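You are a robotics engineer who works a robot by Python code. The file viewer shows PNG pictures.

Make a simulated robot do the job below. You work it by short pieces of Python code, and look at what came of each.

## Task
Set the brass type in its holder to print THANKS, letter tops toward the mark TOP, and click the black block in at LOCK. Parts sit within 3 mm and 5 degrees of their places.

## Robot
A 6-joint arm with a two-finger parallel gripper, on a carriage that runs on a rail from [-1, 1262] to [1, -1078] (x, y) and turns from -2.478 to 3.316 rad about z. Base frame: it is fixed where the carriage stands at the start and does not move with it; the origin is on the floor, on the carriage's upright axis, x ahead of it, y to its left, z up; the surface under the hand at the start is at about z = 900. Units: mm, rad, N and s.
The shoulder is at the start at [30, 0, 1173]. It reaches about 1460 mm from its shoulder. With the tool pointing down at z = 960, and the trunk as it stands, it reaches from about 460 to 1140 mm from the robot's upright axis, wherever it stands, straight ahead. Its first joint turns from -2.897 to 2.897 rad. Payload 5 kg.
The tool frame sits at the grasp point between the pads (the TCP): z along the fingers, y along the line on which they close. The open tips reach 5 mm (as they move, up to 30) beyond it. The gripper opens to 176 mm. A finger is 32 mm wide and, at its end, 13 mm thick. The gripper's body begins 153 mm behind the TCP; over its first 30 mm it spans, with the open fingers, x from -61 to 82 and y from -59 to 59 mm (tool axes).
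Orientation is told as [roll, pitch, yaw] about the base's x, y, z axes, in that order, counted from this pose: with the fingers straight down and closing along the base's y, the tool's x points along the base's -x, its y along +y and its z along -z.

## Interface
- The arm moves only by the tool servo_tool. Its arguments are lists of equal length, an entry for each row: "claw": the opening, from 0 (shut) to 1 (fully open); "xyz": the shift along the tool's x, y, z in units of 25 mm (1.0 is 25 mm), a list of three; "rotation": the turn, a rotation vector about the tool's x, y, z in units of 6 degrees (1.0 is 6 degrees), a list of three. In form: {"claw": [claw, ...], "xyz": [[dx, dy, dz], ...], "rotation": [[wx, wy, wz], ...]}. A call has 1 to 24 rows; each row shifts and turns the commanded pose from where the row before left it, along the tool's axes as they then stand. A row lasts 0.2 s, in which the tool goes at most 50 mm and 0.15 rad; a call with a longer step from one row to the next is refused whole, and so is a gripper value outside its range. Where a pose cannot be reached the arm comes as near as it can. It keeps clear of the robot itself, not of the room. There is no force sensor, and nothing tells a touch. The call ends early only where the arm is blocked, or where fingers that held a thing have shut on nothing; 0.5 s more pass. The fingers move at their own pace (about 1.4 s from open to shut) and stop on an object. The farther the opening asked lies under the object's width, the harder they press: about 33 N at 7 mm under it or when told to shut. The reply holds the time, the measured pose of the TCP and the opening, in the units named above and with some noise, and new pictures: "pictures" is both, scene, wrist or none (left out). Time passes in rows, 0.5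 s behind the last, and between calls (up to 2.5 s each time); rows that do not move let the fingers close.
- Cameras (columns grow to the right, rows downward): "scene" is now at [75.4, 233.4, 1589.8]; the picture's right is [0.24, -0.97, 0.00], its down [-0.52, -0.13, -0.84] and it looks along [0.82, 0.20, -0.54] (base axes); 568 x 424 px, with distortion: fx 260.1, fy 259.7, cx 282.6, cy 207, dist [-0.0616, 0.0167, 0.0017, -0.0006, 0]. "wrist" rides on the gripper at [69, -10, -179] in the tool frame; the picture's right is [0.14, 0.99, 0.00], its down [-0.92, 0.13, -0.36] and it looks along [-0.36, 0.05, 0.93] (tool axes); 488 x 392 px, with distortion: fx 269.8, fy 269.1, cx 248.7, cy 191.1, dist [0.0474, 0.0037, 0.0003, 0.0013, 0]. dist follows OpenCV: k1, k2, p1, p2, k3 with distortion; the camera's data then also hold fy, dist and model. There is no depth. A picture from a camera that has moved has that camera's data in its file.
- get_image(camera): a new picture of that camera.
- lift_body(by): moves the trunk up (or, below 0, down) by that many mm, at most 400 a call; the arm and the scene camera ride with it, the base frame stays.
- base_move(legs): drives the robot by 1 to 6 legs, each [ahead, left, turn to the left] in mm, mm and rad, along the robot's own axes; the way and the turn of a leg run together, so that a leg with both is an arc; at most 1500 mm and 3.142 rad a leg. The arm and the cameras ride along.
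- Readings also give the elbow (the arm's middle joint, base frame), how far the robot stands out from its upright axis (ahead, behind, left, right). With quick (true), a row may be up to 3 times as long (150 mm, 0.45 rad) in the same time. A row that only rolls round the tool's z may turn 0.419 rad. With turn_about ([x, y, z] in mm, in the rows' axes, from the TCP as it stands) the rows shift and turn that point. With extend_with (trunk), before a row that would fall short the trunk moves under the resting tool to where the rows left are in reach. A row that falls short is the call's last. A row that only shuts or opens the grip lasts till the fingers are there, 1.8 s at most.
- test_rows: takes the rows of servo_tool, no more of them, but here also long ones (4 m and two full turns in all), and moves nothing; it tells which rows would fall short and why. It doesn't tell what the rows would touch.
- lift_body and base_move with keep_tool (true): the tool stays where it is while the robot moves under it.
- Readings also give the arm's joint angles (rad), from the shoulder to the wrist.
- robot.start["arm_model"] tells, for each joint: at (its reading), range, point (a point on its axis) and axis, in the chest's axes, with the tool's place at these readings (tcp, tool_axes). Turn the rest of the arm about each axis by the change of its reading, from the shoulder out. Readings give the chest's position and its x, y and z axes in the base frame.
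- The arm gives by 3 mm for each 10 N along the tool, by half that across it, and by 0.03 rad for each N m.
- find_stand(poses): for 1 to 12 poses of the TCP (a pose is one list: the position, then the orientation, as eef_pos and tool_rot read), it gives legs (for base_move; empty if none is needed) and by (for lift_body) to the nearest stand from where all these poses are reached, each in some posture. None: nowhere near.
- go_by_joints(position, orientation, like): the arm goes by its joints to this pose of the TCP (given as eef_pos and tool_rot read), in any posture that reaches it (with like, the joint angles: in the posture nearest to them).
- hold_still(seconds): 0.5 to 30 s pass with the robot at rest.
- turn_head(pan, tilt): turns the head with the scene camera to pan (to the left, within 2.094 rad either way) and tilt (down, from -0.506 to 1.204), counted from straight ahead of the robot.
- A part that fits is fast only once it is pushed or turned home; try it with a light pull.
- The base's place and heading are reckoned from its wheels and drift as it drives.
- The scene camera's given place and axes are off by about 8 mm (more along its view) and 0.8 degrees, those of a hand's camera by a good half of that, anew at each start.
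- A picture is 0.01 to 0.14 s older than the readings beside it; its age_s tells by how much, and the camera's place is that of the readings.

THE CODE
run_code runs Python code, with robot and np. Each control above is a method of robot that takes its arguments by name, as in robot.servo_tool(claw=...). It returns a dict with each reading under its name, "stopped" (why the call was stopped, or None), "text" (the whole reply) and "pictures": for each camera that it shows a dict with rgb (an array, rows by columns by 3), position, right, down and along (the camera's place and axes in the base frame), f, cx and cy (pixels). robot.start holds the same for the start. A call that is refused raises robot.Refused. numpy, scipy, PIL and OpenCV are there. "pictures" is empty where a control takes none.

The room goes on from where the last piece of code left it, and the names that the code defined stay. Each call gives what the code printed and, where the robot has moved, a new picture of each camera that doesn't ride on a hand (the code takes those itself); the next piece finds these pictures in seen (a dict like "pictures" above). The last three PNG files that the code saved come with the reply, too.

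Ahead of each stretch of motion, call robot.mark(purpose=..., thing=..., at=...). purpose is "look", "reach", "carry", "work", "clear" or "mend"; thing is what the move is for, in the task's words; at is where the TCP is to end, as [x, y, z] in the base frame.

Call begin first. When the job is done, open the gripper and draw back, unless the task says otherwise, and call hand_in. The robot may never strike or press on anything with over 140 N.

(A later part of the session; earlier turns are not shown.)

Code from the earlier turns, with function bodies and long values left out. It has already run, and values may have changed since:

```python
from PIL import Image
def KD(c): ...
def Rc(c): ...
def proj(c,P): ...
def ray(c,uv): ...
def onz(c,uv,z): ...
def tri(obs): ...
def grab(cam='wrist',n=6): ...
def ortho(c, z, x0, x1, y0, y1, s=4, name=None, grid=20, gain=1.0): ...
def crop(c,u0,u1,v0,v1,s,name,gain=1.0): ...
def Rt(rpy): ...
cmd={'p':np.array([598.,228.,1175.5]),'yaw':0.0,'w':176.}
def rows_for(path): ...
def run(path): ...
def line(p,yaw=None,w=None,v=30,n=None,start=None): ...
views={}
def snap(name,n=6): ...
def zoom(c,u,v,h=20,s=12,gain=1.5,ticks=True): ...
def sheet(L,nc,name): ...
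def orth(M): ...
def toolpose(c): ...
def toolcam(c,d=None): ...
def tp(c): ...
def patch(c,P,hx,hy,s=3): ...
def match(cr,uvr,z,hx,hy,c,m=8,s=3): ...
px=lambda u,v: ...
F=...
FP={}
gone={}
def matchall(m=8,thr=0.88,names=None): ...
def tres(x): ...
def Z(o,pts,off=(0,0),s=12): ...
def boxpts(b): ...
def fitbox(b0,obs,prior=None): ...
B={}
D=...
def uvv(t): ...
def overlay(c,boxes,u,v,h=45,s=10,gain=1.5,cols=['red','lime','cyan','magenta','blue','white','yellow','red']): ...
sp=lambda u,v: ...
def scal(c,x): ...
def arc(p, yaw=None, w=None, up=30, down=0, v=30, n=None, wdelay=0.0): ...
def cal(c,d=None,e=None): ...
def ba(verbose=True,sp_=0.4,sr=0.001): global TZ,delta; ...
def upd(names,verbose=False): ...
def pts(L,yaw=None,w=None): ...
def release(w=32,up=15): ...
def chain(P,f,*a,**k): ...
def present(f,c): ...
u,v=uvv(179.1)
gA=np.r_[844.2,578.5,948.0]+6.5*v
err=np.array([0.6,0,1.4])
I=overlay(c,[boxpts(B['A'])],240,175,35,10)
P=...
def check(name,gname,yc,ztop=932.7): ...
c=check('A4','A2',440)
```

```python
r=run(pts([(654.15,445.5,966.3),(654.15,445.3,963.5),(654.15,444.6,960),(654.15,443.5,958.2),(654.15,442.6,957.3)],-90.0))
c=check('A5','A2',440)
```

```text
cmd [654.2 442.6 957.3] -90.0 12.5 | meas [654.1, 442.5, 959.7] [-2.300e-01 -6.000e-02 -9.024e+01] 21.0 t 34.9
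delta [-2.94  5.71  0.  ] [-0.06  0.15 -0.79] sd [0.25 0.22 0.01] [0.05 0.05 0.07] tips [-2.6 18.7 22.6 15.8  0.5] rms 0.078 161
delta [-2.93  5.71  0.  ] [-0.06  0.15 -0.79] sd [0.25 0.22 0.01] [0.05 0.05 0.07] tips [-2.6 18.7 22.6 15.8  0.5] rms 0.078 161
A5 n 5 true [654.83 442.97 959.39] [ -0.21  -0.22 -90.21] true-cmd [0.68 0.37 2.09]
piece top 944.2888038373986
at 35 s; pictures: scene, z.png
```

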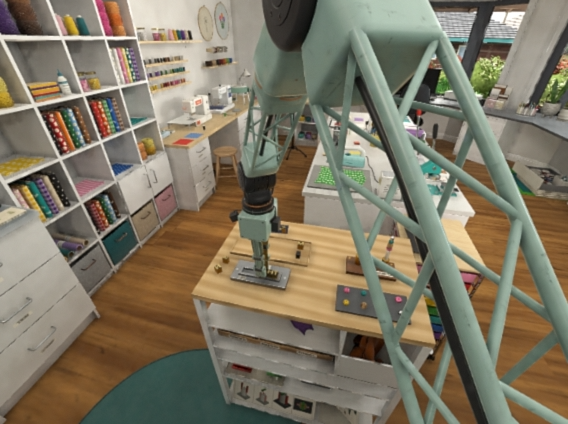

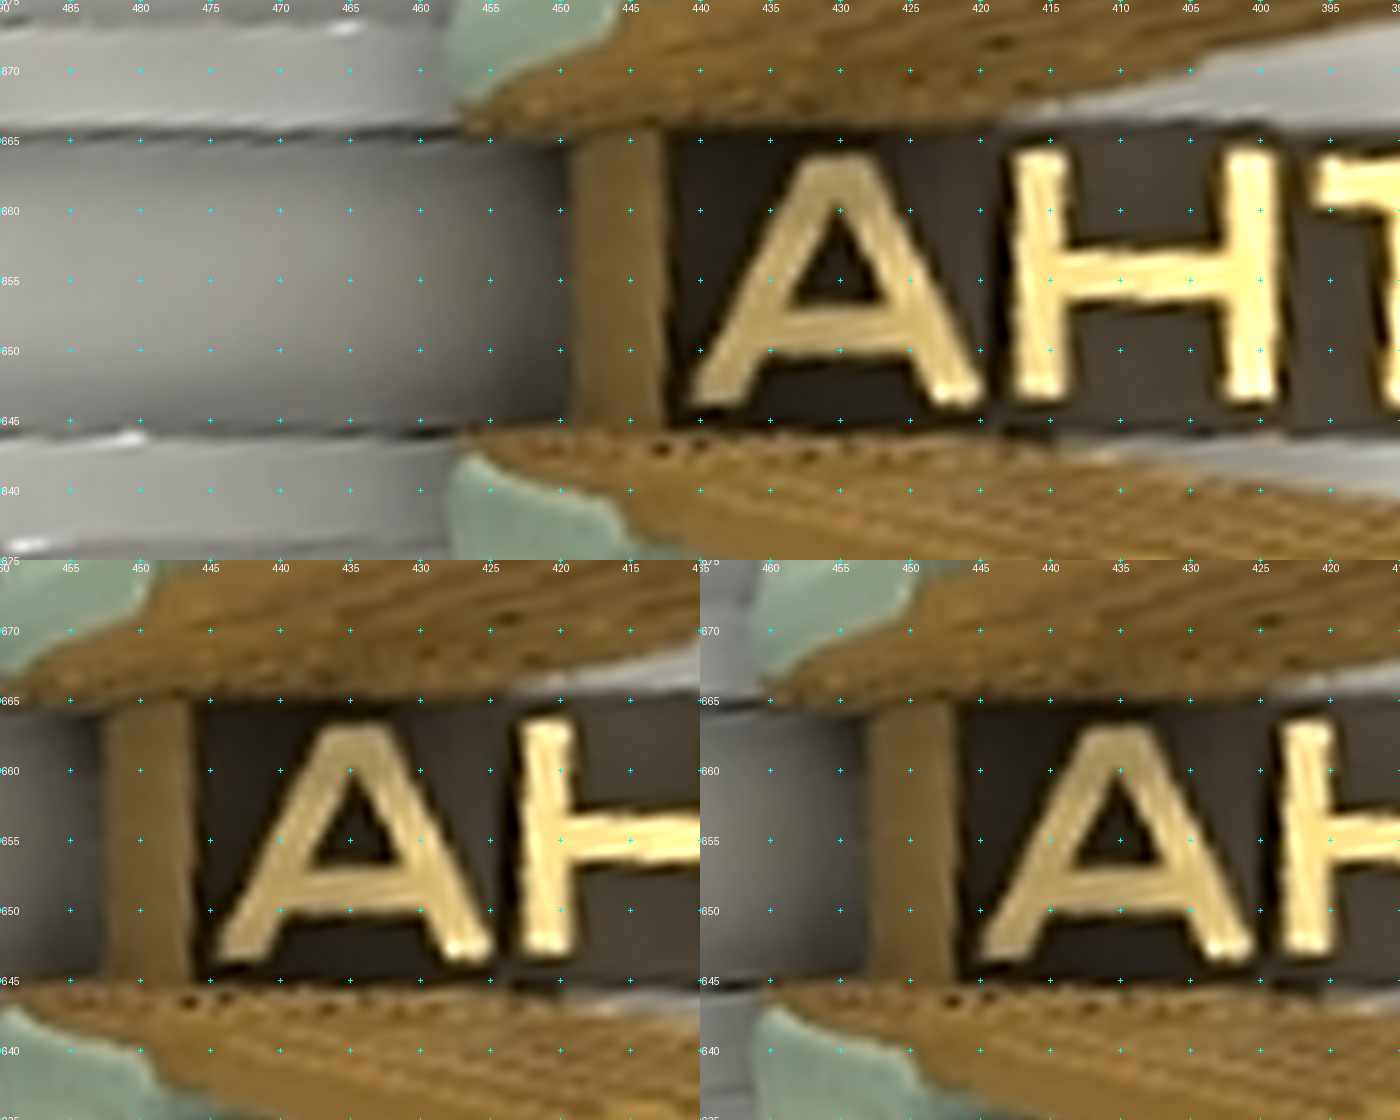

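```python
B['N'],e=fitbox(*D['N']); print(B['N'].round(1),FP['N'])
u,v=uvv(B['N'][2]); gN=np.r_[B['N'][:2],B['N'][6]+15.3]+7.9*v; err=np.array([0.5,-0.2,1.1])
robot.mark(purpose='clear',thing='brass type A',at=[655,443,959])
run([(cmd['p'].copy(),cmd['yaw'],34)])
robot.mark(purpose='reach',thing='brass type N',at=gN.round().tolist())
P=arc(gN-err+[0,0,24],B['N'][2]-90,34,up=58,down=24,v=35); print(np.round([np.r_[p,y,w] for p,y,w in P],1))
r=run(P); c=snap('N0'); upd(['N0']); c=cal(c); crop(c,0,488,0,392,3,'w.png',1.3)
I=overlay(c,[boxpts(B['N'])],240,175,35,10); print(I.info)
sheet([I,ortho(c,B['N'][6],628,668,586,626,14,grid=5,gain=1.5),ortho(c,B['N'][6],676,716,578,618,14,grid=5,gain=1.3)],2,'z.png')
```

```text
[648.1 605.8  56.2  20.4  18.4 906.2 926.9] [649.17004372 605.15678237 929.4128497 ]
cmd [654.2 442.6 957.3] -90.0 34 | meas [654.2, 442.5, 959.8] [-2.300e-01 -6.000e-02 -9.024e+01] 34.3 t 35.8
[[654.1 442.9 968.1 -89.9  34. ]
 [653.4 452.3 986.7 -86.7  34. ]
 [651.6 475.1 994.9 -79.1  34. ]
 [649.8 497.9 996.2 -71.5  34. ]
 [648.  520.7 994.9 -63.8  34. ]
 [646.2 543.5 991.8 -56.2  34. ]
 [644.4 566.3 987.1 -48.6  34. ]
 [642.7 589.1 980.3 -40.9  34. ]
 [641.5 604.3 973.  -35.9  34. ]
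 [641.  610.4 965.1 -33.8  34. ]]
cmd [641.  610.4 965.1] -33.8 34 | meas [642.1, 609.1, 964.5] [  0.    -0.17 -33.8 ] 34.4 t 38.3
delta [-2.99  5.7  -0.  ] [-0.06  0.17 -0.77] sd [0.25 0.22 0.01] [0.05 0.05 0.07] tips [-2.6 18.7 22.6 15.8  0.5] rms 0.081 166
delta [-2.99  5.7  -0.  ] [-0.06  0.17 -0.77] sd [0.25 0.22 0.01] [0.05 0.05 0.07] tips [-2.6 18.7 22.6 15.8  0.5] rms 0.08 166
N0 n 5 true [641.85 609.88 964.01] [ 1.000e-02 -2.700e-01 -3.369e+01] true-cmd [ 0.86 -0.54 -1.13]
{'o': (205, 140, 10)}
at 38 s; pictures: scene, w.png, z.png
```

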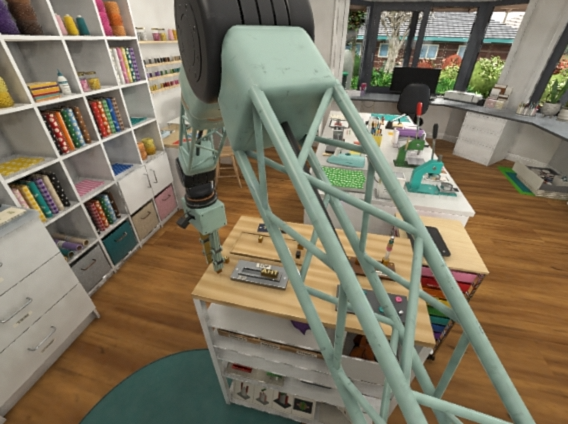

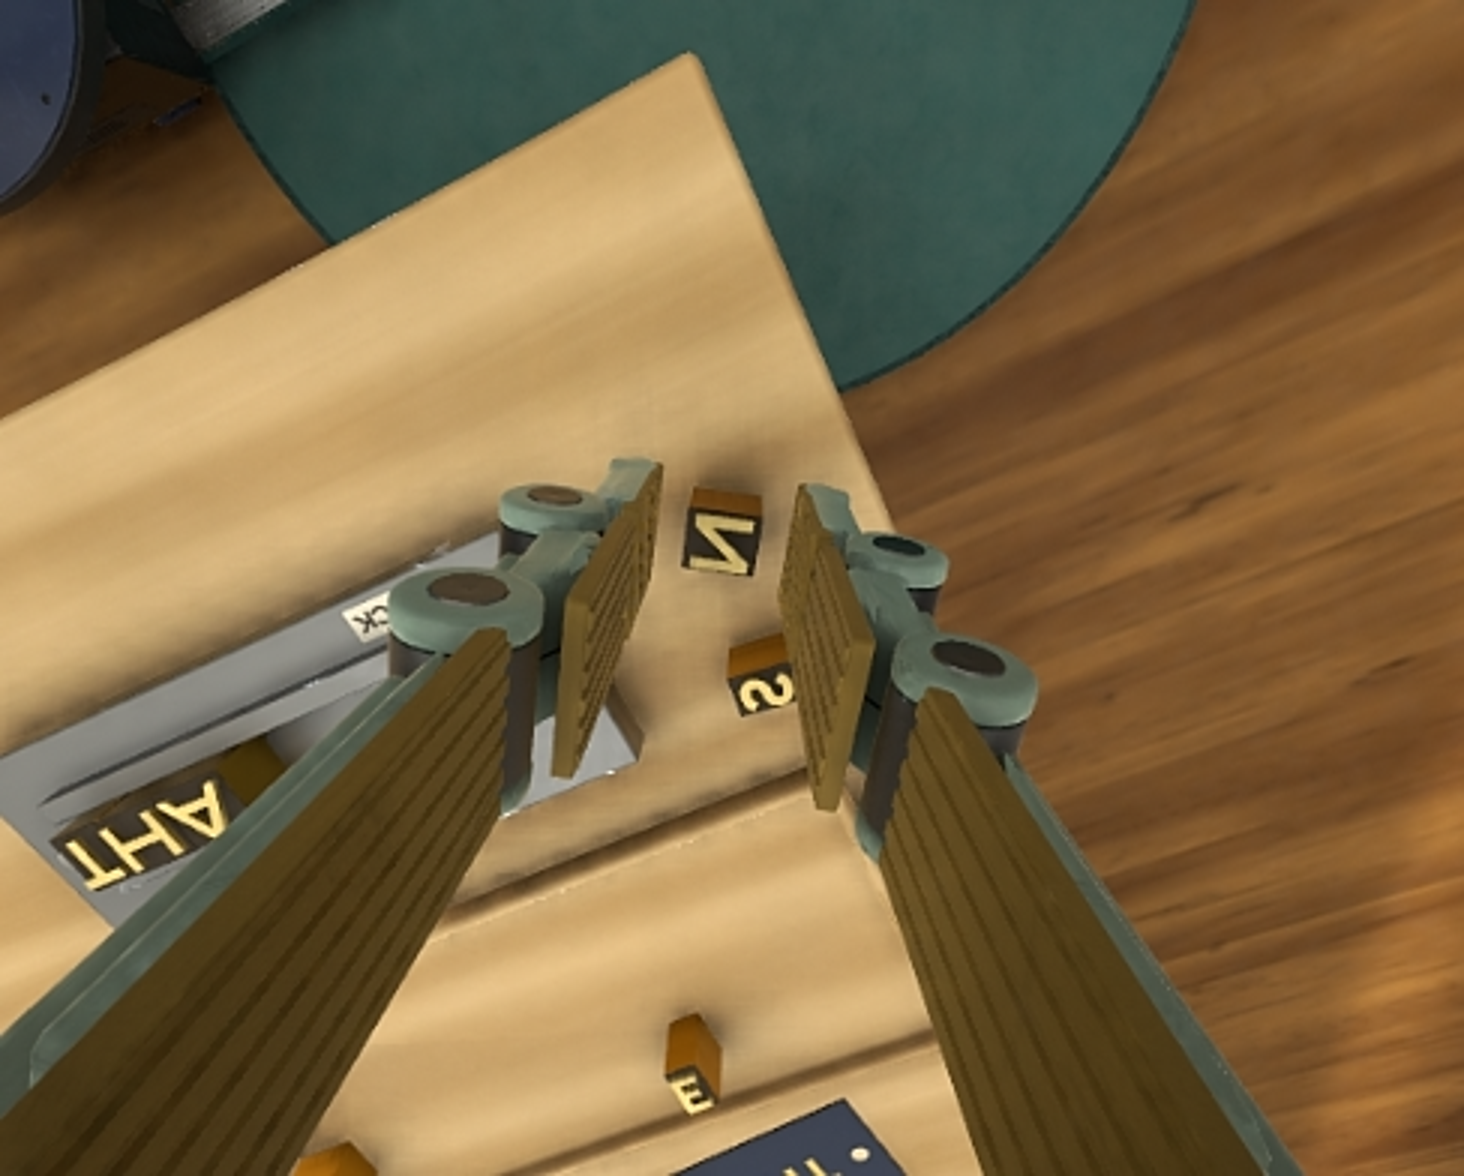

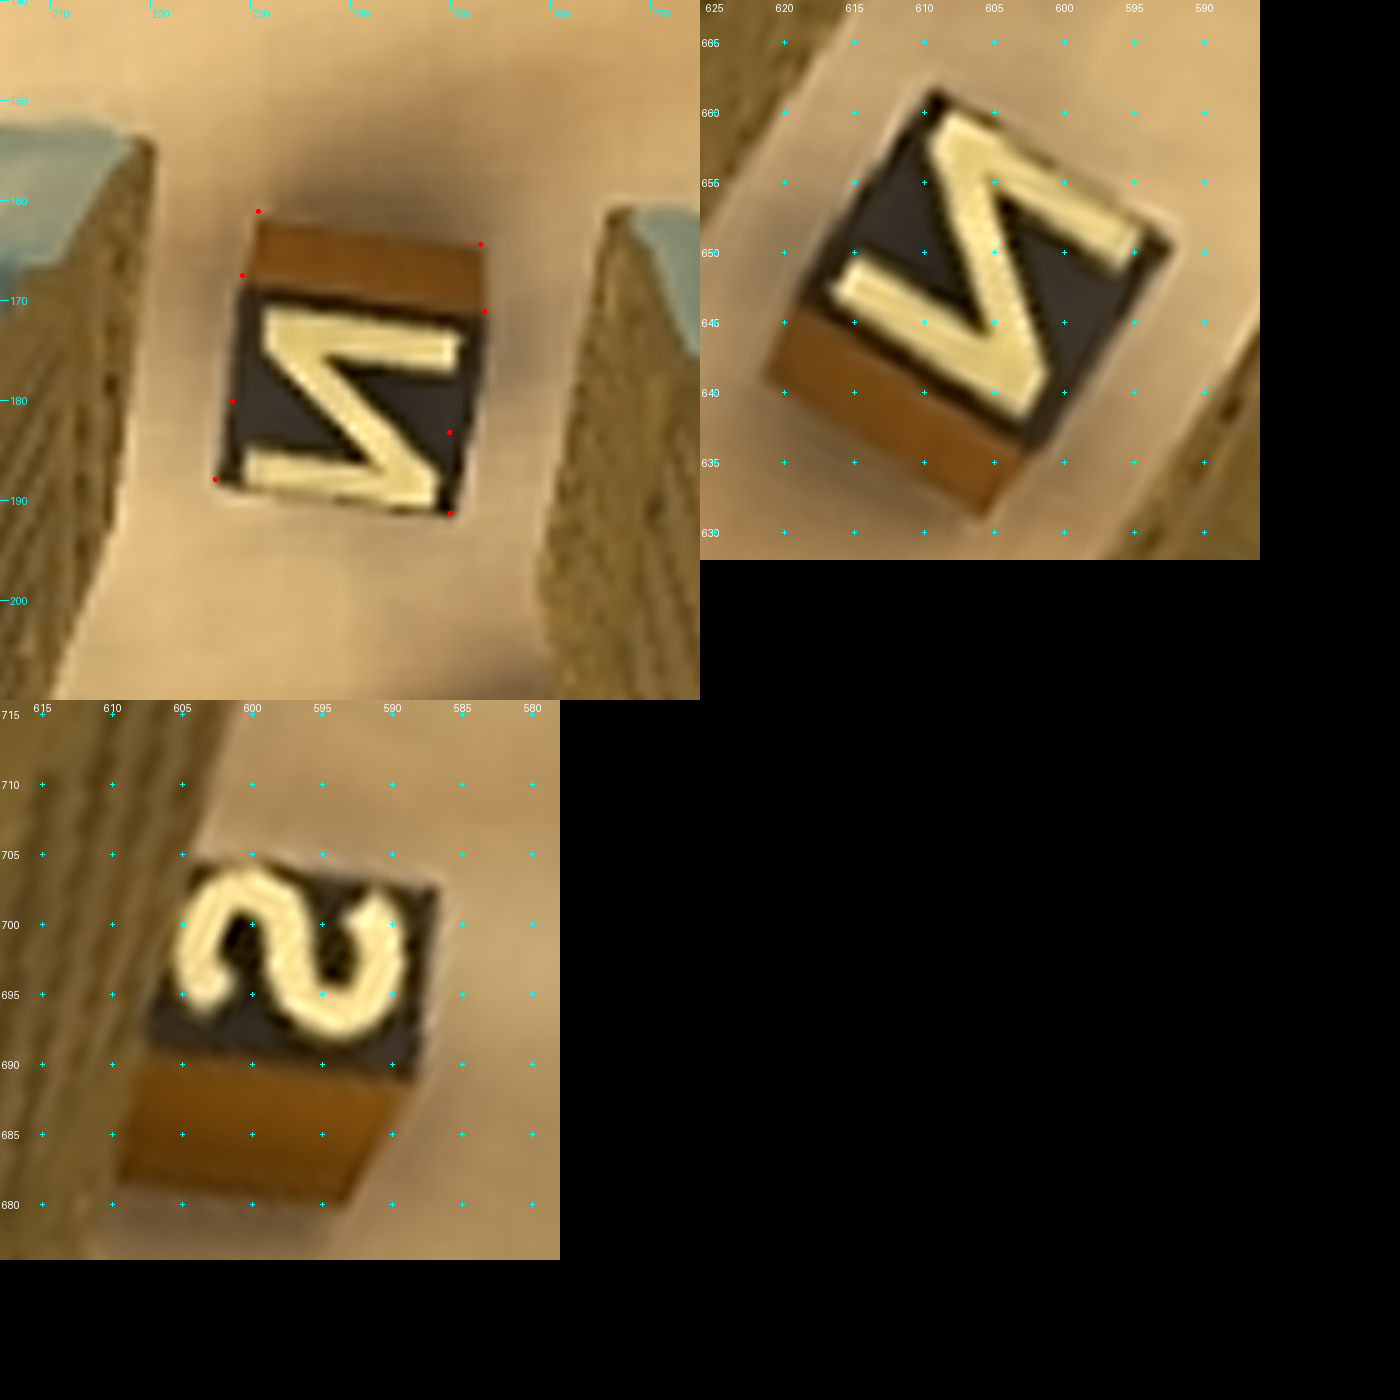

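```python
r=run(line([641.3,610.2,941.5],-33.8,v=13))
c=snap('N1')
if present('N',c):
    gone['N']=len(views)
    r=run([(cmd['p'].copy(),cmd['yaw'],12.5)]); c=snap('N2')
    if 19<r['width']<21.8:
        robot.mark(purpose='carry',thing='brass type N',at=[655,464,959])
        P=arc([654.2,467.5,971],-90,up=66,down=30,v=32); P.append((np.array([654.2,467.2,968.3]),-90,12.5)); print(np.round([np.r_[p,y,w] for p,y,w in P],1))
        r=run(P); upd(['N1','N2']); c=check('N3','N2',460,927.0)
```

```text
cmd [641.3 610.2 941.5] -33.8 34 | meas [643.1, 610.4, 941.6] [  0.     0.   -33.86] 34.5 t 39.1
N score 0.92 in tool [-8.2  0.1 13.8]
cmd [641.3 610.2 941.5] -33.8 12.5 | meas [643.2, 610.4, 941.7] [  0.     0.   -33.86] 21.0 t 40.3
[[641.3 610.  951.8 -33.9  12.5]
 [641.7 605.3 971.5 -35.7  12.5]
 [643.5 585.7 987.5 -43.4  12.5]
 [645.3 565.7 992.9 -51.3  12.5]
 [647.1 545.6 994.7 -59.2  12.5]
 [648.9 525.6 994.3 -67.1  12.5]
 [650.8 505.6 991.8 -75.   12.5]
 [652.6 485.5 986.6 -82.9  12.5]
 [653.8 472.2 979.5 -88.2  12.5]
 [654.2 467.5 971.  -90.   12.5]
 [654.2 467.2 968.3 -90.   12.5]]
cmd [654.2 467.2 968.3] -90 12.5 | meas [654.5, 467.3, 968.9] [ -0.11   0.11 -90.13] 21.0 t 42.9
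delta [-3.05  5.68  0.  ] [-0.07  0.19 -0.8 ] sd [0.24 0.2  0.01] [0.04 0.05 0.07] tips [-2.5 18.8 22.7 15.8  0.5] rms 0.081 173
delta [-3.05  5.66  0.  ] [-0.07  0.19 -0.8 ] sd [0.24 0.21 0.01] [0.04 0.05 0.07] tips [-2.5 18.8 22.7 15.8  0.5] rms 0.081 172
N1 n 4 true [642.18 609.74 943.41] [  0.04  -0.09 -33.86] true-cmd [ 0.88 -0.46  1.91]
N2 n 2 true [642.3  610.01 943.16] [ -0.    -0.05 -33.93] true-cmd [ 1.   -0.19  1.66]
delta [-3.13  5.64  0.  ] [-0.08  0.21 -0.79] sd [0.23 0.21 0.01] [0.04 0.04 0.07] tips [-2.6 18.7 22.6 15.8  0.5] rms 0.082 178
delta [-3.14  5.64  0.  ] [-0.08  0.21 -0.79] sd [0.23 0.21 0.01] [0.04 0.04 0.07] tips [-2.6 18.7 22.6 15.8  0.5] rms 0.082 178
N3 n 6 true [653.95 466.34 969.3 ] [-6.000e-02 -1.200e-01 -9.004e+01] true-cmd [-0.25 -0.86  1.  ]
piece top 953.1454495242448
at 43 s; pictures: scene, z.png
```

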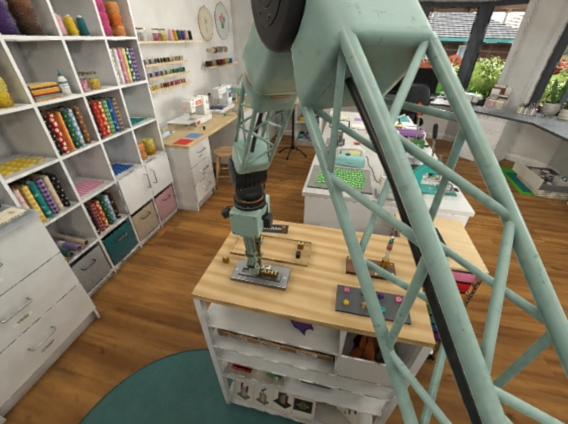

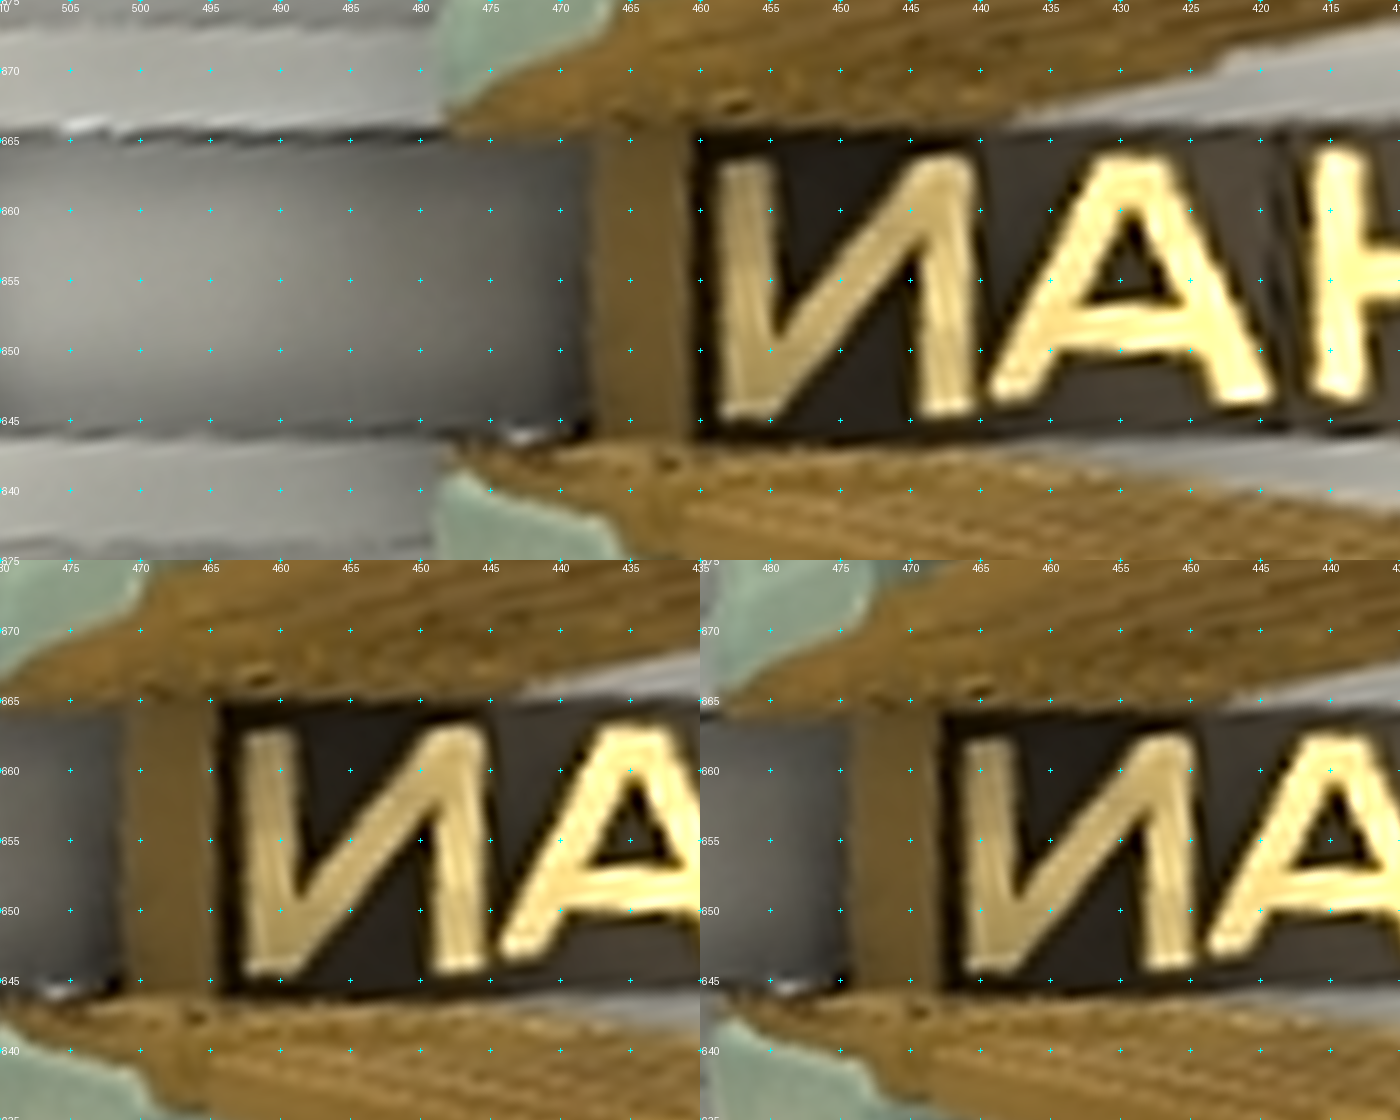

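```python
def seat(dx,dy,dz,yaw=None):
    p=cmd['p'].copy()
    return run(pts([p+[dx,dy*a,dz*b] for a,b in [(0.03,0.1),(0.1,0.38),(0.33,0.72),(0.72,0.9),(1,1)]],yaw))
r=seat(0.55,-3.5,-9.5)
c=check('N4','N2',460,927.0)
```

```text
cmd [654.8 463.7 958.8] -90 12.5 | meas [654.1, 465.3, 959.4] [ -0.23   0.11 -90.13] 21.0 t 44.2
delta [-3.11  5.61  0.  ] [-0.09  0.2  -0.8 ] sd [0.23 0.2  0.01] [0.04 0.04 0.07] tips [-2.5 18.8 22.7 15.8  0.5] rms 0.082 183
delta [-3.11  5.6   0.  ] [-0.09  0.2  -0.8 ] sd [0.23 0.2  0.01] [0.04 0.04 0.07] tips [-2.5 18.8 22.7 15.8  0.5] rms 0.082 183
N4 n 5 true [655.23 463.7  959.92] [ -0.13  -0.   -90.07] true-cmd [0.48 0.   1.12]
piece top 943.7258133827862
at 44 s; pictures: scene, z.png
```

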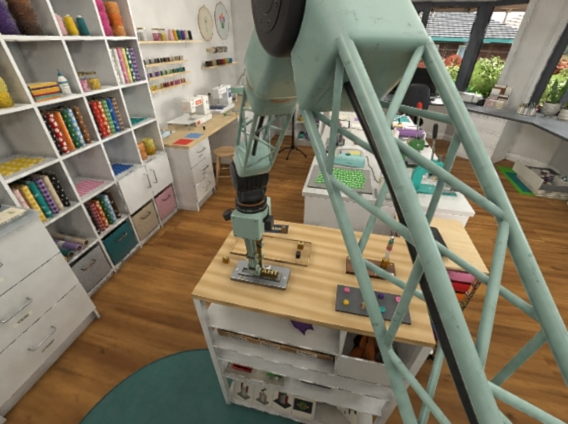

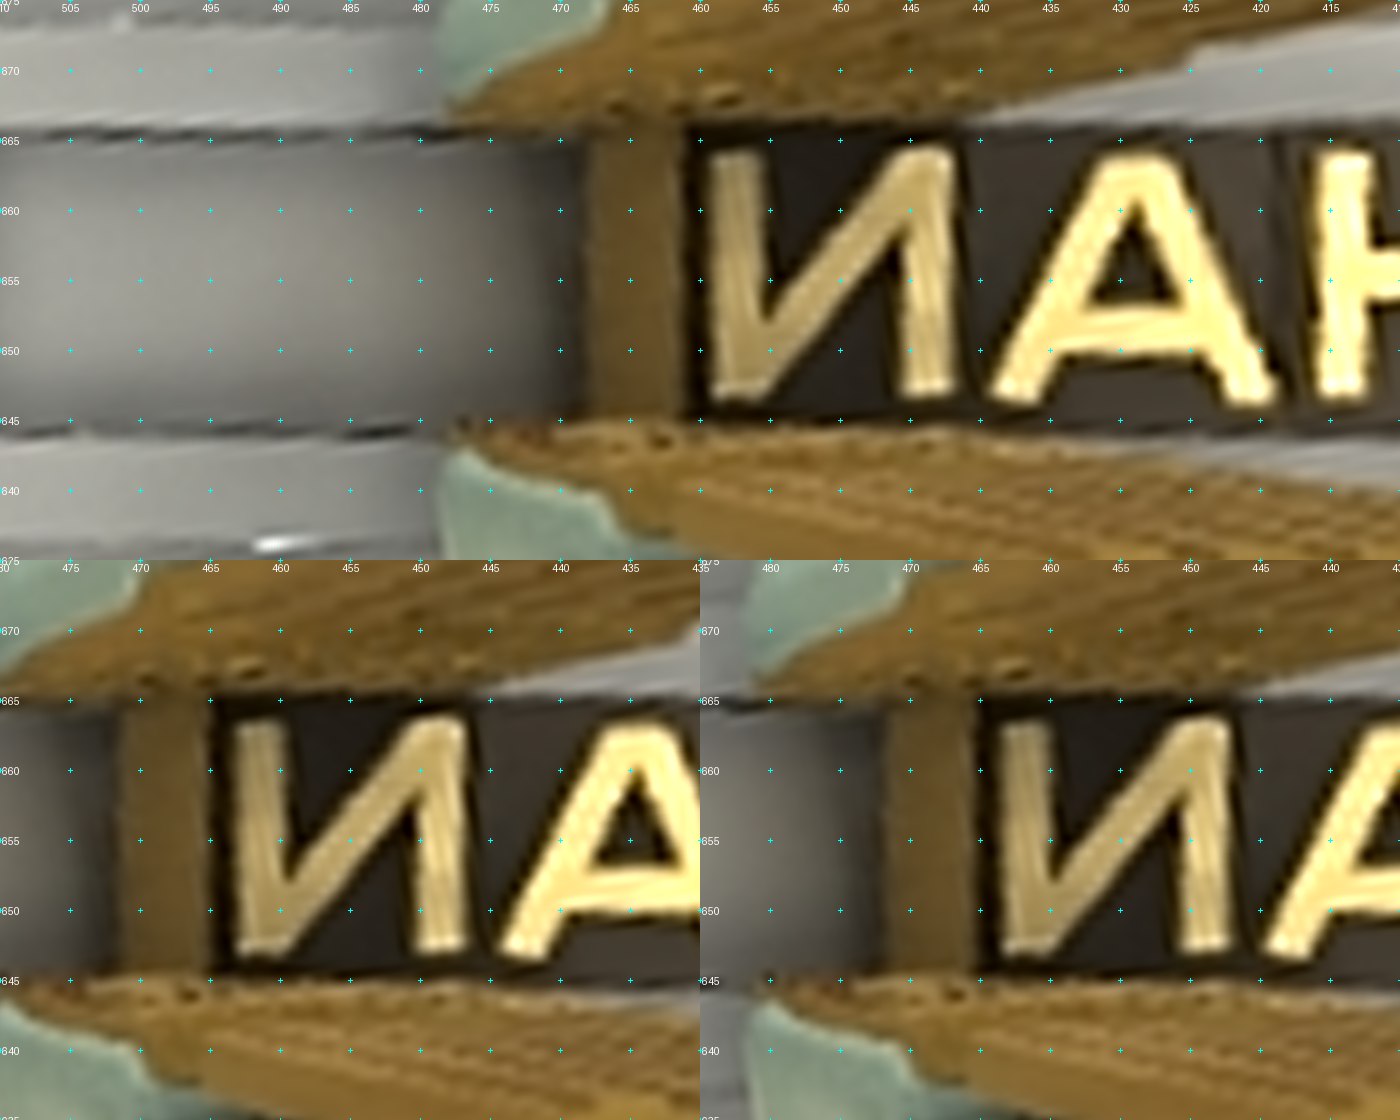

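```python
print(FP['K']); B['K']=np.array([922.0,434.0,21,20.4,16.6,907.5,928.0])
u,v=uvv(21); gK=np.r_[B['K'][:2],943.3]+8.7*v; err=np.array([0.6,-0.2,1.2])
robot.mark(purpose='clear',thing='brass type N',at=[655,464,960])
run([(cmd['p'].copy(),cmd['yaw'],34)])
robot.mark(purpose='reach',thing='brass type K',at=gK.round().tolist())
P=arc(gK-err+[0,0,24],-69,34,up=66,down=26,v=38); print(np.round([np.r_[p,y,w] for p,y,w in P],1))
r=run(P); c=snap('K0'); upd(['K0']); c=cal(c); crop(c,0,488,0,392,3,'w.png',1.3)
I=overlay(c,[boxpts(B['K'])],240,175,35,10,2); print(I.info)
sheet([I,ortho(c,928,902,942,414,454,14,grid=5,gain=2)],2,'z.png')
```

```text
[922.10309755 433.26878015 930.08622296]
cmd [654.8 463.7 958.8] -90 34 | meas [654.2, 465.3, 959.4] [ -0.23   0.11 -90.13] 33.9 t 45.0
[[ 655.3  463.7  971.1  -90.    34. ]
 [ 668.2  462.6  991.1  -88.9   34. ]
 [ 703.6  459.7 1000.8  -86.1   34. ]
 [ 740.5  456.7 1002.2  -83.2   34. ]
 [ 777.3  453.8 1000.4  -80.2   34. ]
 [ 814.1  450.8  996.5  -77.3   34. ]
 [ 850.6  447.8  990.7  -74.4   34. ]
 [ 886.6  444.9  982.6  -71.5   34. ]
 [ 909.7  443.   974.3  -69.7   34. ]
 [ 918.3  442.3  966.1  -69.    34. ]]
cmd [918.3 442.3 966.1] -69.0 34 | meas [918.9, 441.5, 967.9] [ -0.4   -0.17 -68.93] 33.9 t 47.5
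delta [-3.16  5.59  0.  ] [-0.09  0.21 -0.81] sd [0.22 0.19 0.01] [0.04 0.04 0.06] tips [-2.6 18.7 22.6 15.8  0.5] rms 0.082 190
delta [-3.16  5.59  0.  ] [-0.09  0.21 -0.81] sd [0.22 0.19 0.01] [0.04 0.04 0.06] tips [-2.6 18.7 22.6 15.8  0.5] rms 0.082 190
K0 n 7 true [919.61 441.1  968.47] [ -0.34  -0.19 -68.96] true-cmd [ 1.33 -1.22  2.37]
{'o': (205, 140, 10)}
at 47 s; pictures: scene, w.png, z.png
```

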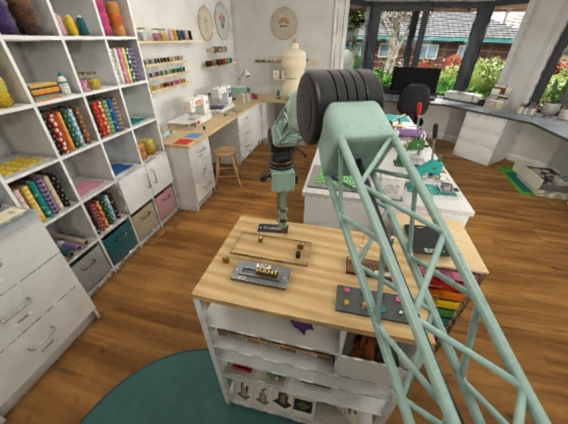

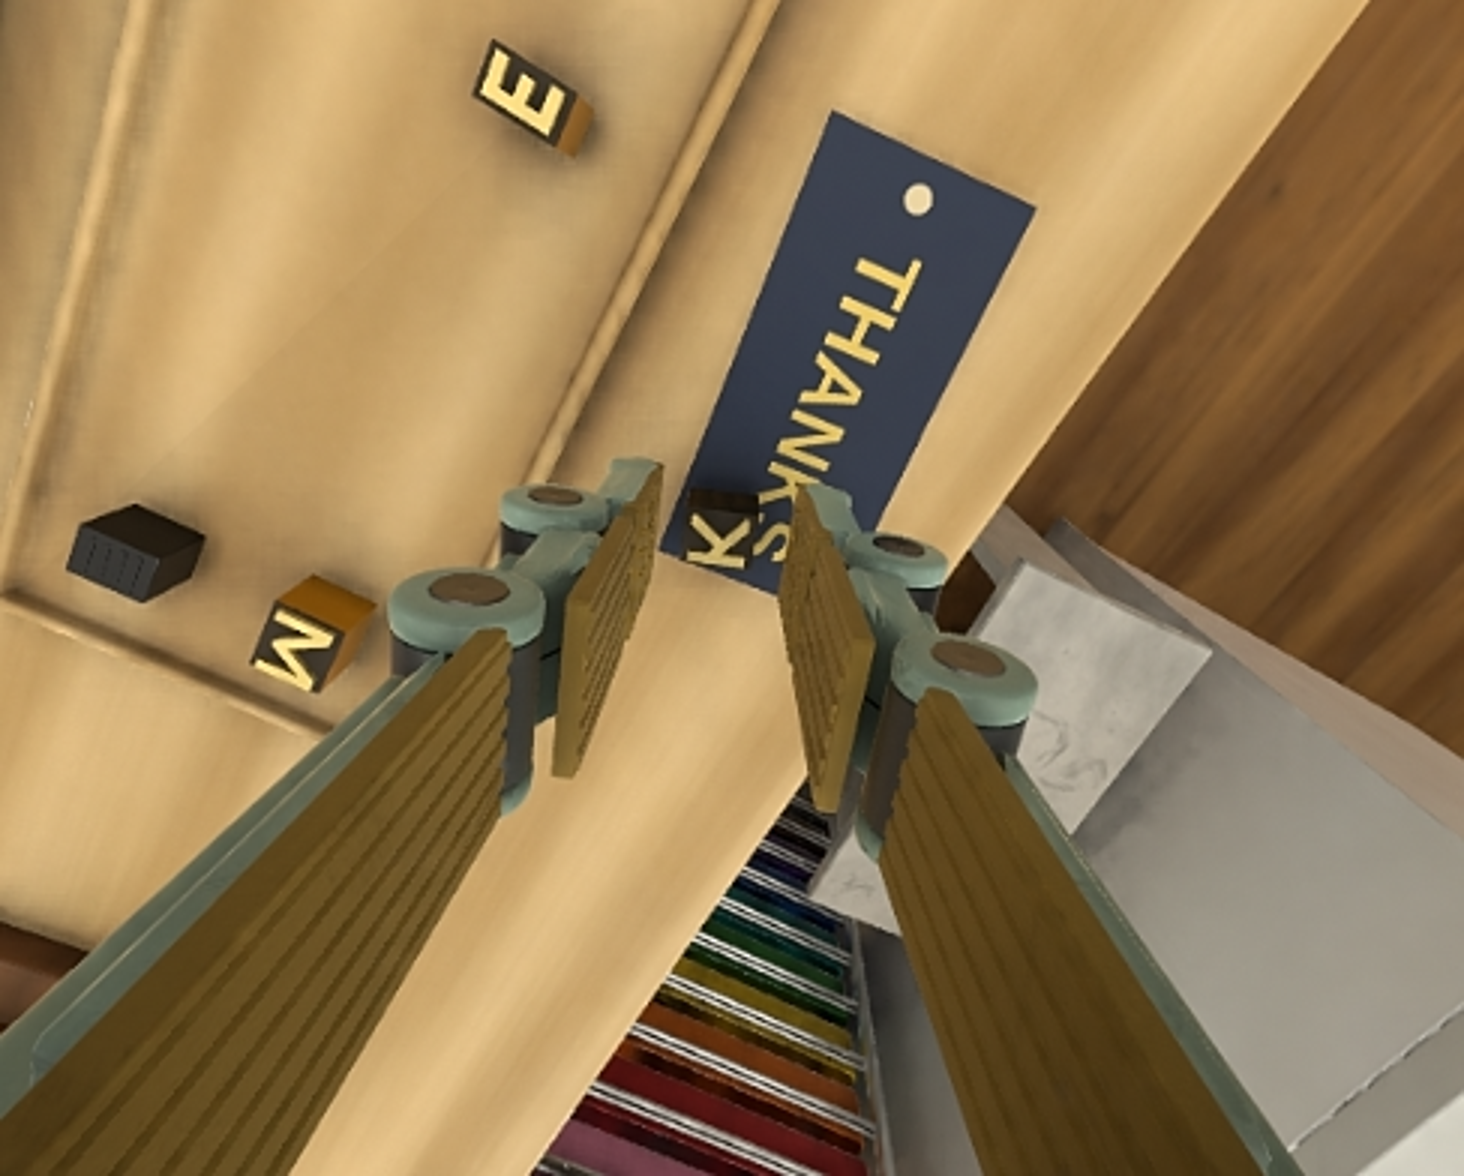

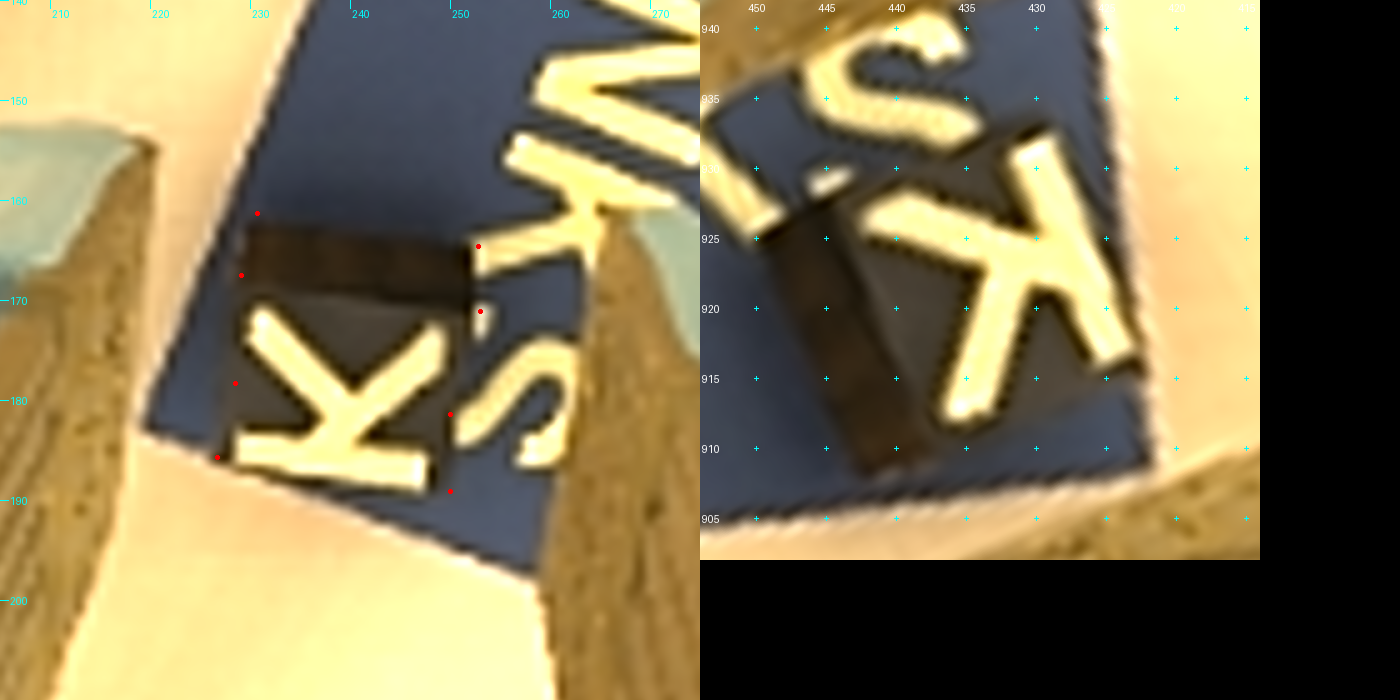

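```python
F['K2']=['K0',proj(c,FP['K']),930,6,5]; FP['K2']=FP['K'].copy()
r=run(line([917.6,441.9,941.7],-68.2,v=13))
c=snap('K1')
ok=present('K2',c); del F['K2']
if ok:
    gone['K']=len(views)
    r=run([(cmd['p'].copy(),cmd['yaw'],12.5)]); c=snap('K2')
    if 19<r['width']<21.8:
        robot.mark(purpose='carry',thing='brass type K',at=[655,483,959])
        P=arc([654.5,486.5,975],-90,up=68,down=42,v=35); P+=[(np.array([654.4,486.1,970.5]),-90,12.5),(np.array([654.4,486.0,968.3]),-90,12.5)]; print(np.round([np.r_[p,y,w] for p,y,w in P],1))
        r=run(P); upd(['K1','K2']); c=check('K3','K2',478,927.8)
```

```text
cmd [917.6 441.9 941.7] -68.2 34 | meas [917.8, 442.1, 942.4] [ -0.23  -0.17 -68.47] 33.9 t 48.5
K2 score 0.99 in tool [-8.7  0.8 12.5]
cmd [917.6 441.9 941.7] -68.2 12.5 | meas [917.7, 442.1, 942.5] [ -0.17  -0.11 -68.01] 21.1 t 49.2
[[ 917.2  442.   953.   -68.2   12.5]
 [ 908.4  443.5  973.2  -69.    12.5]
 [ 879.2  448.4  989.2  -71.4   12.5]
 [ 846.6  453.9  996.7  -74.1   12.5]
 [ 813.4  459.6 1000.6  -76.8   12.5]
 [ 780.1  465.2 1002.2  -79.6   12.5]
 [ 746.6  470.9 1001.8  -82.4   12.5]
 [ 713.3  476.5  999.2  -85.1   12.5]
 [ 680.4  482.1  993.2  -87.8   12.5]
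 [ 660.1  485.6  984.3  -89.5   12.5]
 [ 654.5  486.5  975.   -90.    12.5]
 [ 654.4  486.1  970.5  -90.    12.5]
 [ 654.4  486.   968.3  -90.    12.5]]
cmd [654.4 486.  968.3] -90 12.5 | meas [654.2, 486.2, 968.6] [-6.000e-02  0.000e+00 -9.013e+01] 21.1 t 52.3
delta [-3.24  5.54  0.  ] [-0.1   0.23 -0.81] sd [0.21 0.18 0.01] [0.04 0.04 0.06] tips [-2.6 18.7 22.5 15.8  0.4] rms 0.081 203
delta [-3.24  5.54  0.  ] [-0.1   0.23 -0.81] sd [0.21 0.18 0.01] [0.04 0.04 0.06] tips [-2.6 18.7 22.5 15.8  0.4] rms 0.081 203
K1 n 7 true [917.79 441.32 943.16] [ -0.11  -0.27 -68.48] true-cmd [ 0.19 -0.58  1.46]
K2 n 6 true [917.81 441.39 942.58] [ -0.21  -0.15 -67.98] true-cmd [ 0.21 -0.51  0.88]
delta [-3.26  5.6   0.  ] [-0.08  0.24 -0.81] sd [0.21 0.18 0.01] [0.04 0.04 0.06] tips [-2.6 18.7 22.6 15.8  0.4] rms 0.084 210
delta [-3.26  5.6   0.  ] [-0.08  0.23 -0.81] sd [0.21 0.18 0.01] [0.04 0.04 0.06] tips [-2.6 18.7 22.6 15.8  0.4] rms 0.084 210
K3 n 7 true [654.27 484.54 969.18] [-1.100e-01  1.000e-02 -9.002e+01] true-cmd [-0.13 -1.46  0.88]
piece top 954.46143043861
at 52 s; pictures: scene, z.png
```

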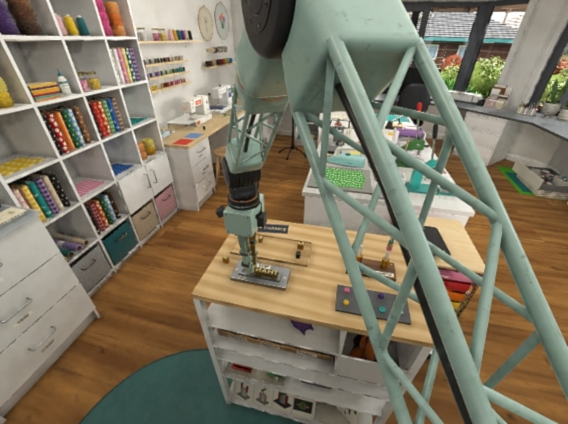

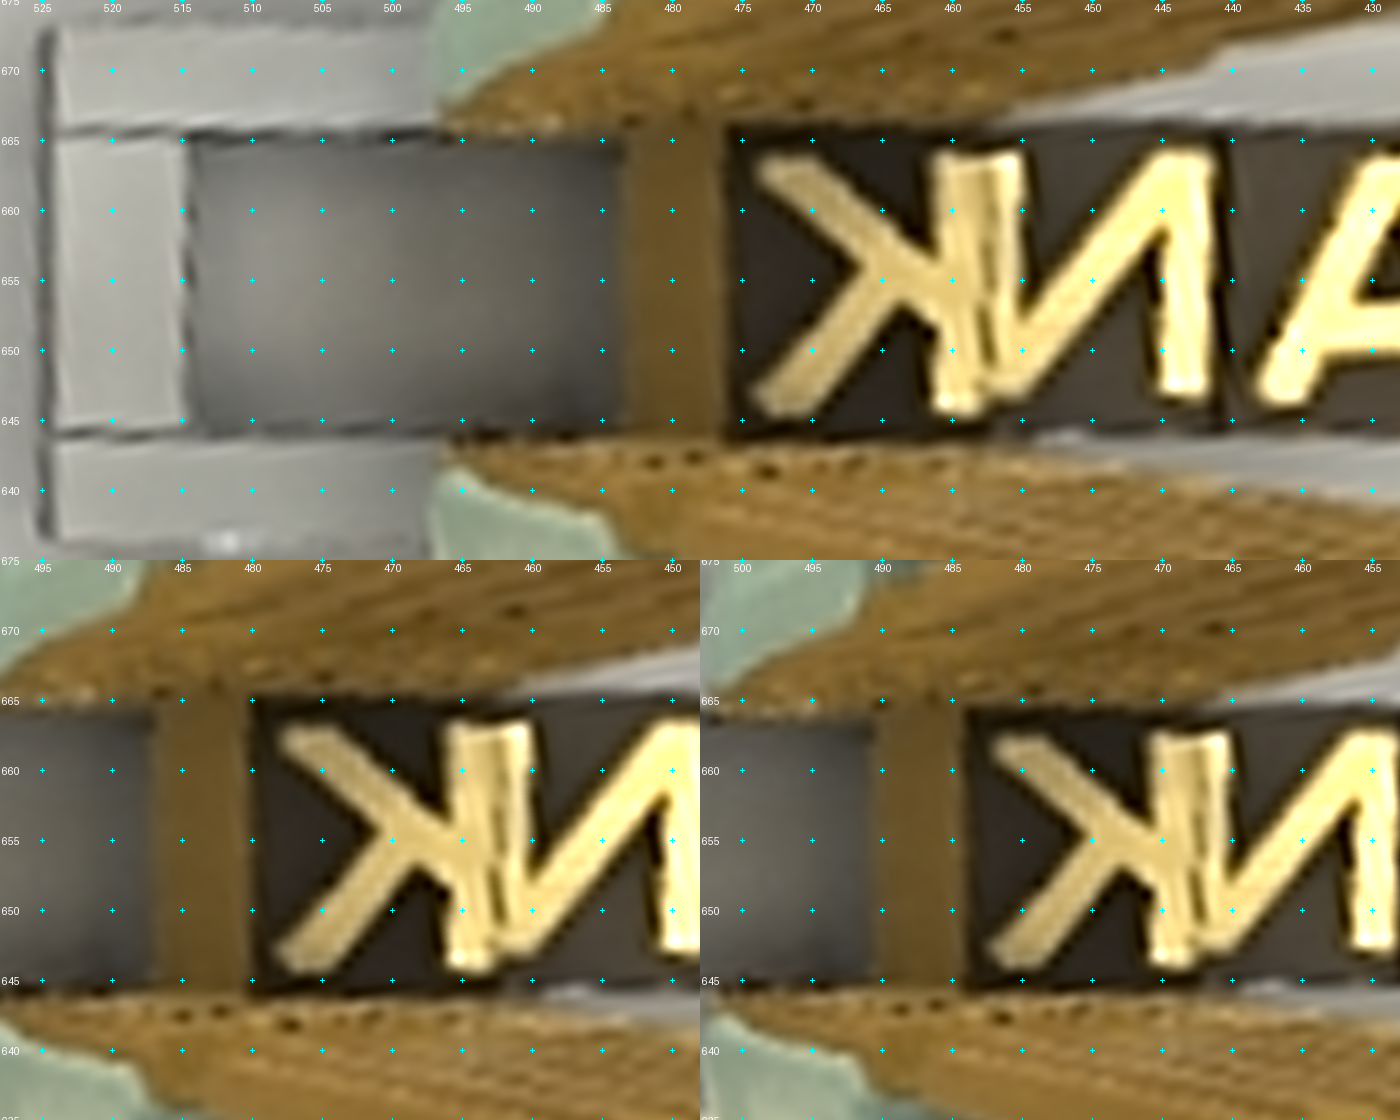

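```python
r=seat(0.3,-3.8,-10.7)
c=check('K4','K2',478,927.8)
```

```text
cmd [654.7 482.2 957.6] -90 12.5 | meas [653.8, 483.5, 959.2] [-6.000e-02  6.000e-02 -9.013e+01] 21.1 t 53.5
delta [-3.26  5.63  0.  ] [-0.08  0.24 -0.81] sd [0.2  0.17 0.01] [0.03 0.04 0.06] tips [-2.6 18.7 22.6 15.8  0.4] rms 0.087 217
delta [-3.26  5.63  0.  ] [-0.08  0.24 -0.81] sd [0.2  0.17 0.01] [0.03 0.04 0.06] tips [-2.6 18.7 22.6 15.8  0.4] rms 0.087 217
K4 n 7 true [655.06 482.11 959.04] [-1.200e-01  8.000e-02 -9.001e+01] true-cmd [ 0.36 -0.09  1.44]
piece top 944.345844501456
at 54 s; pictures: scene, z.png
```

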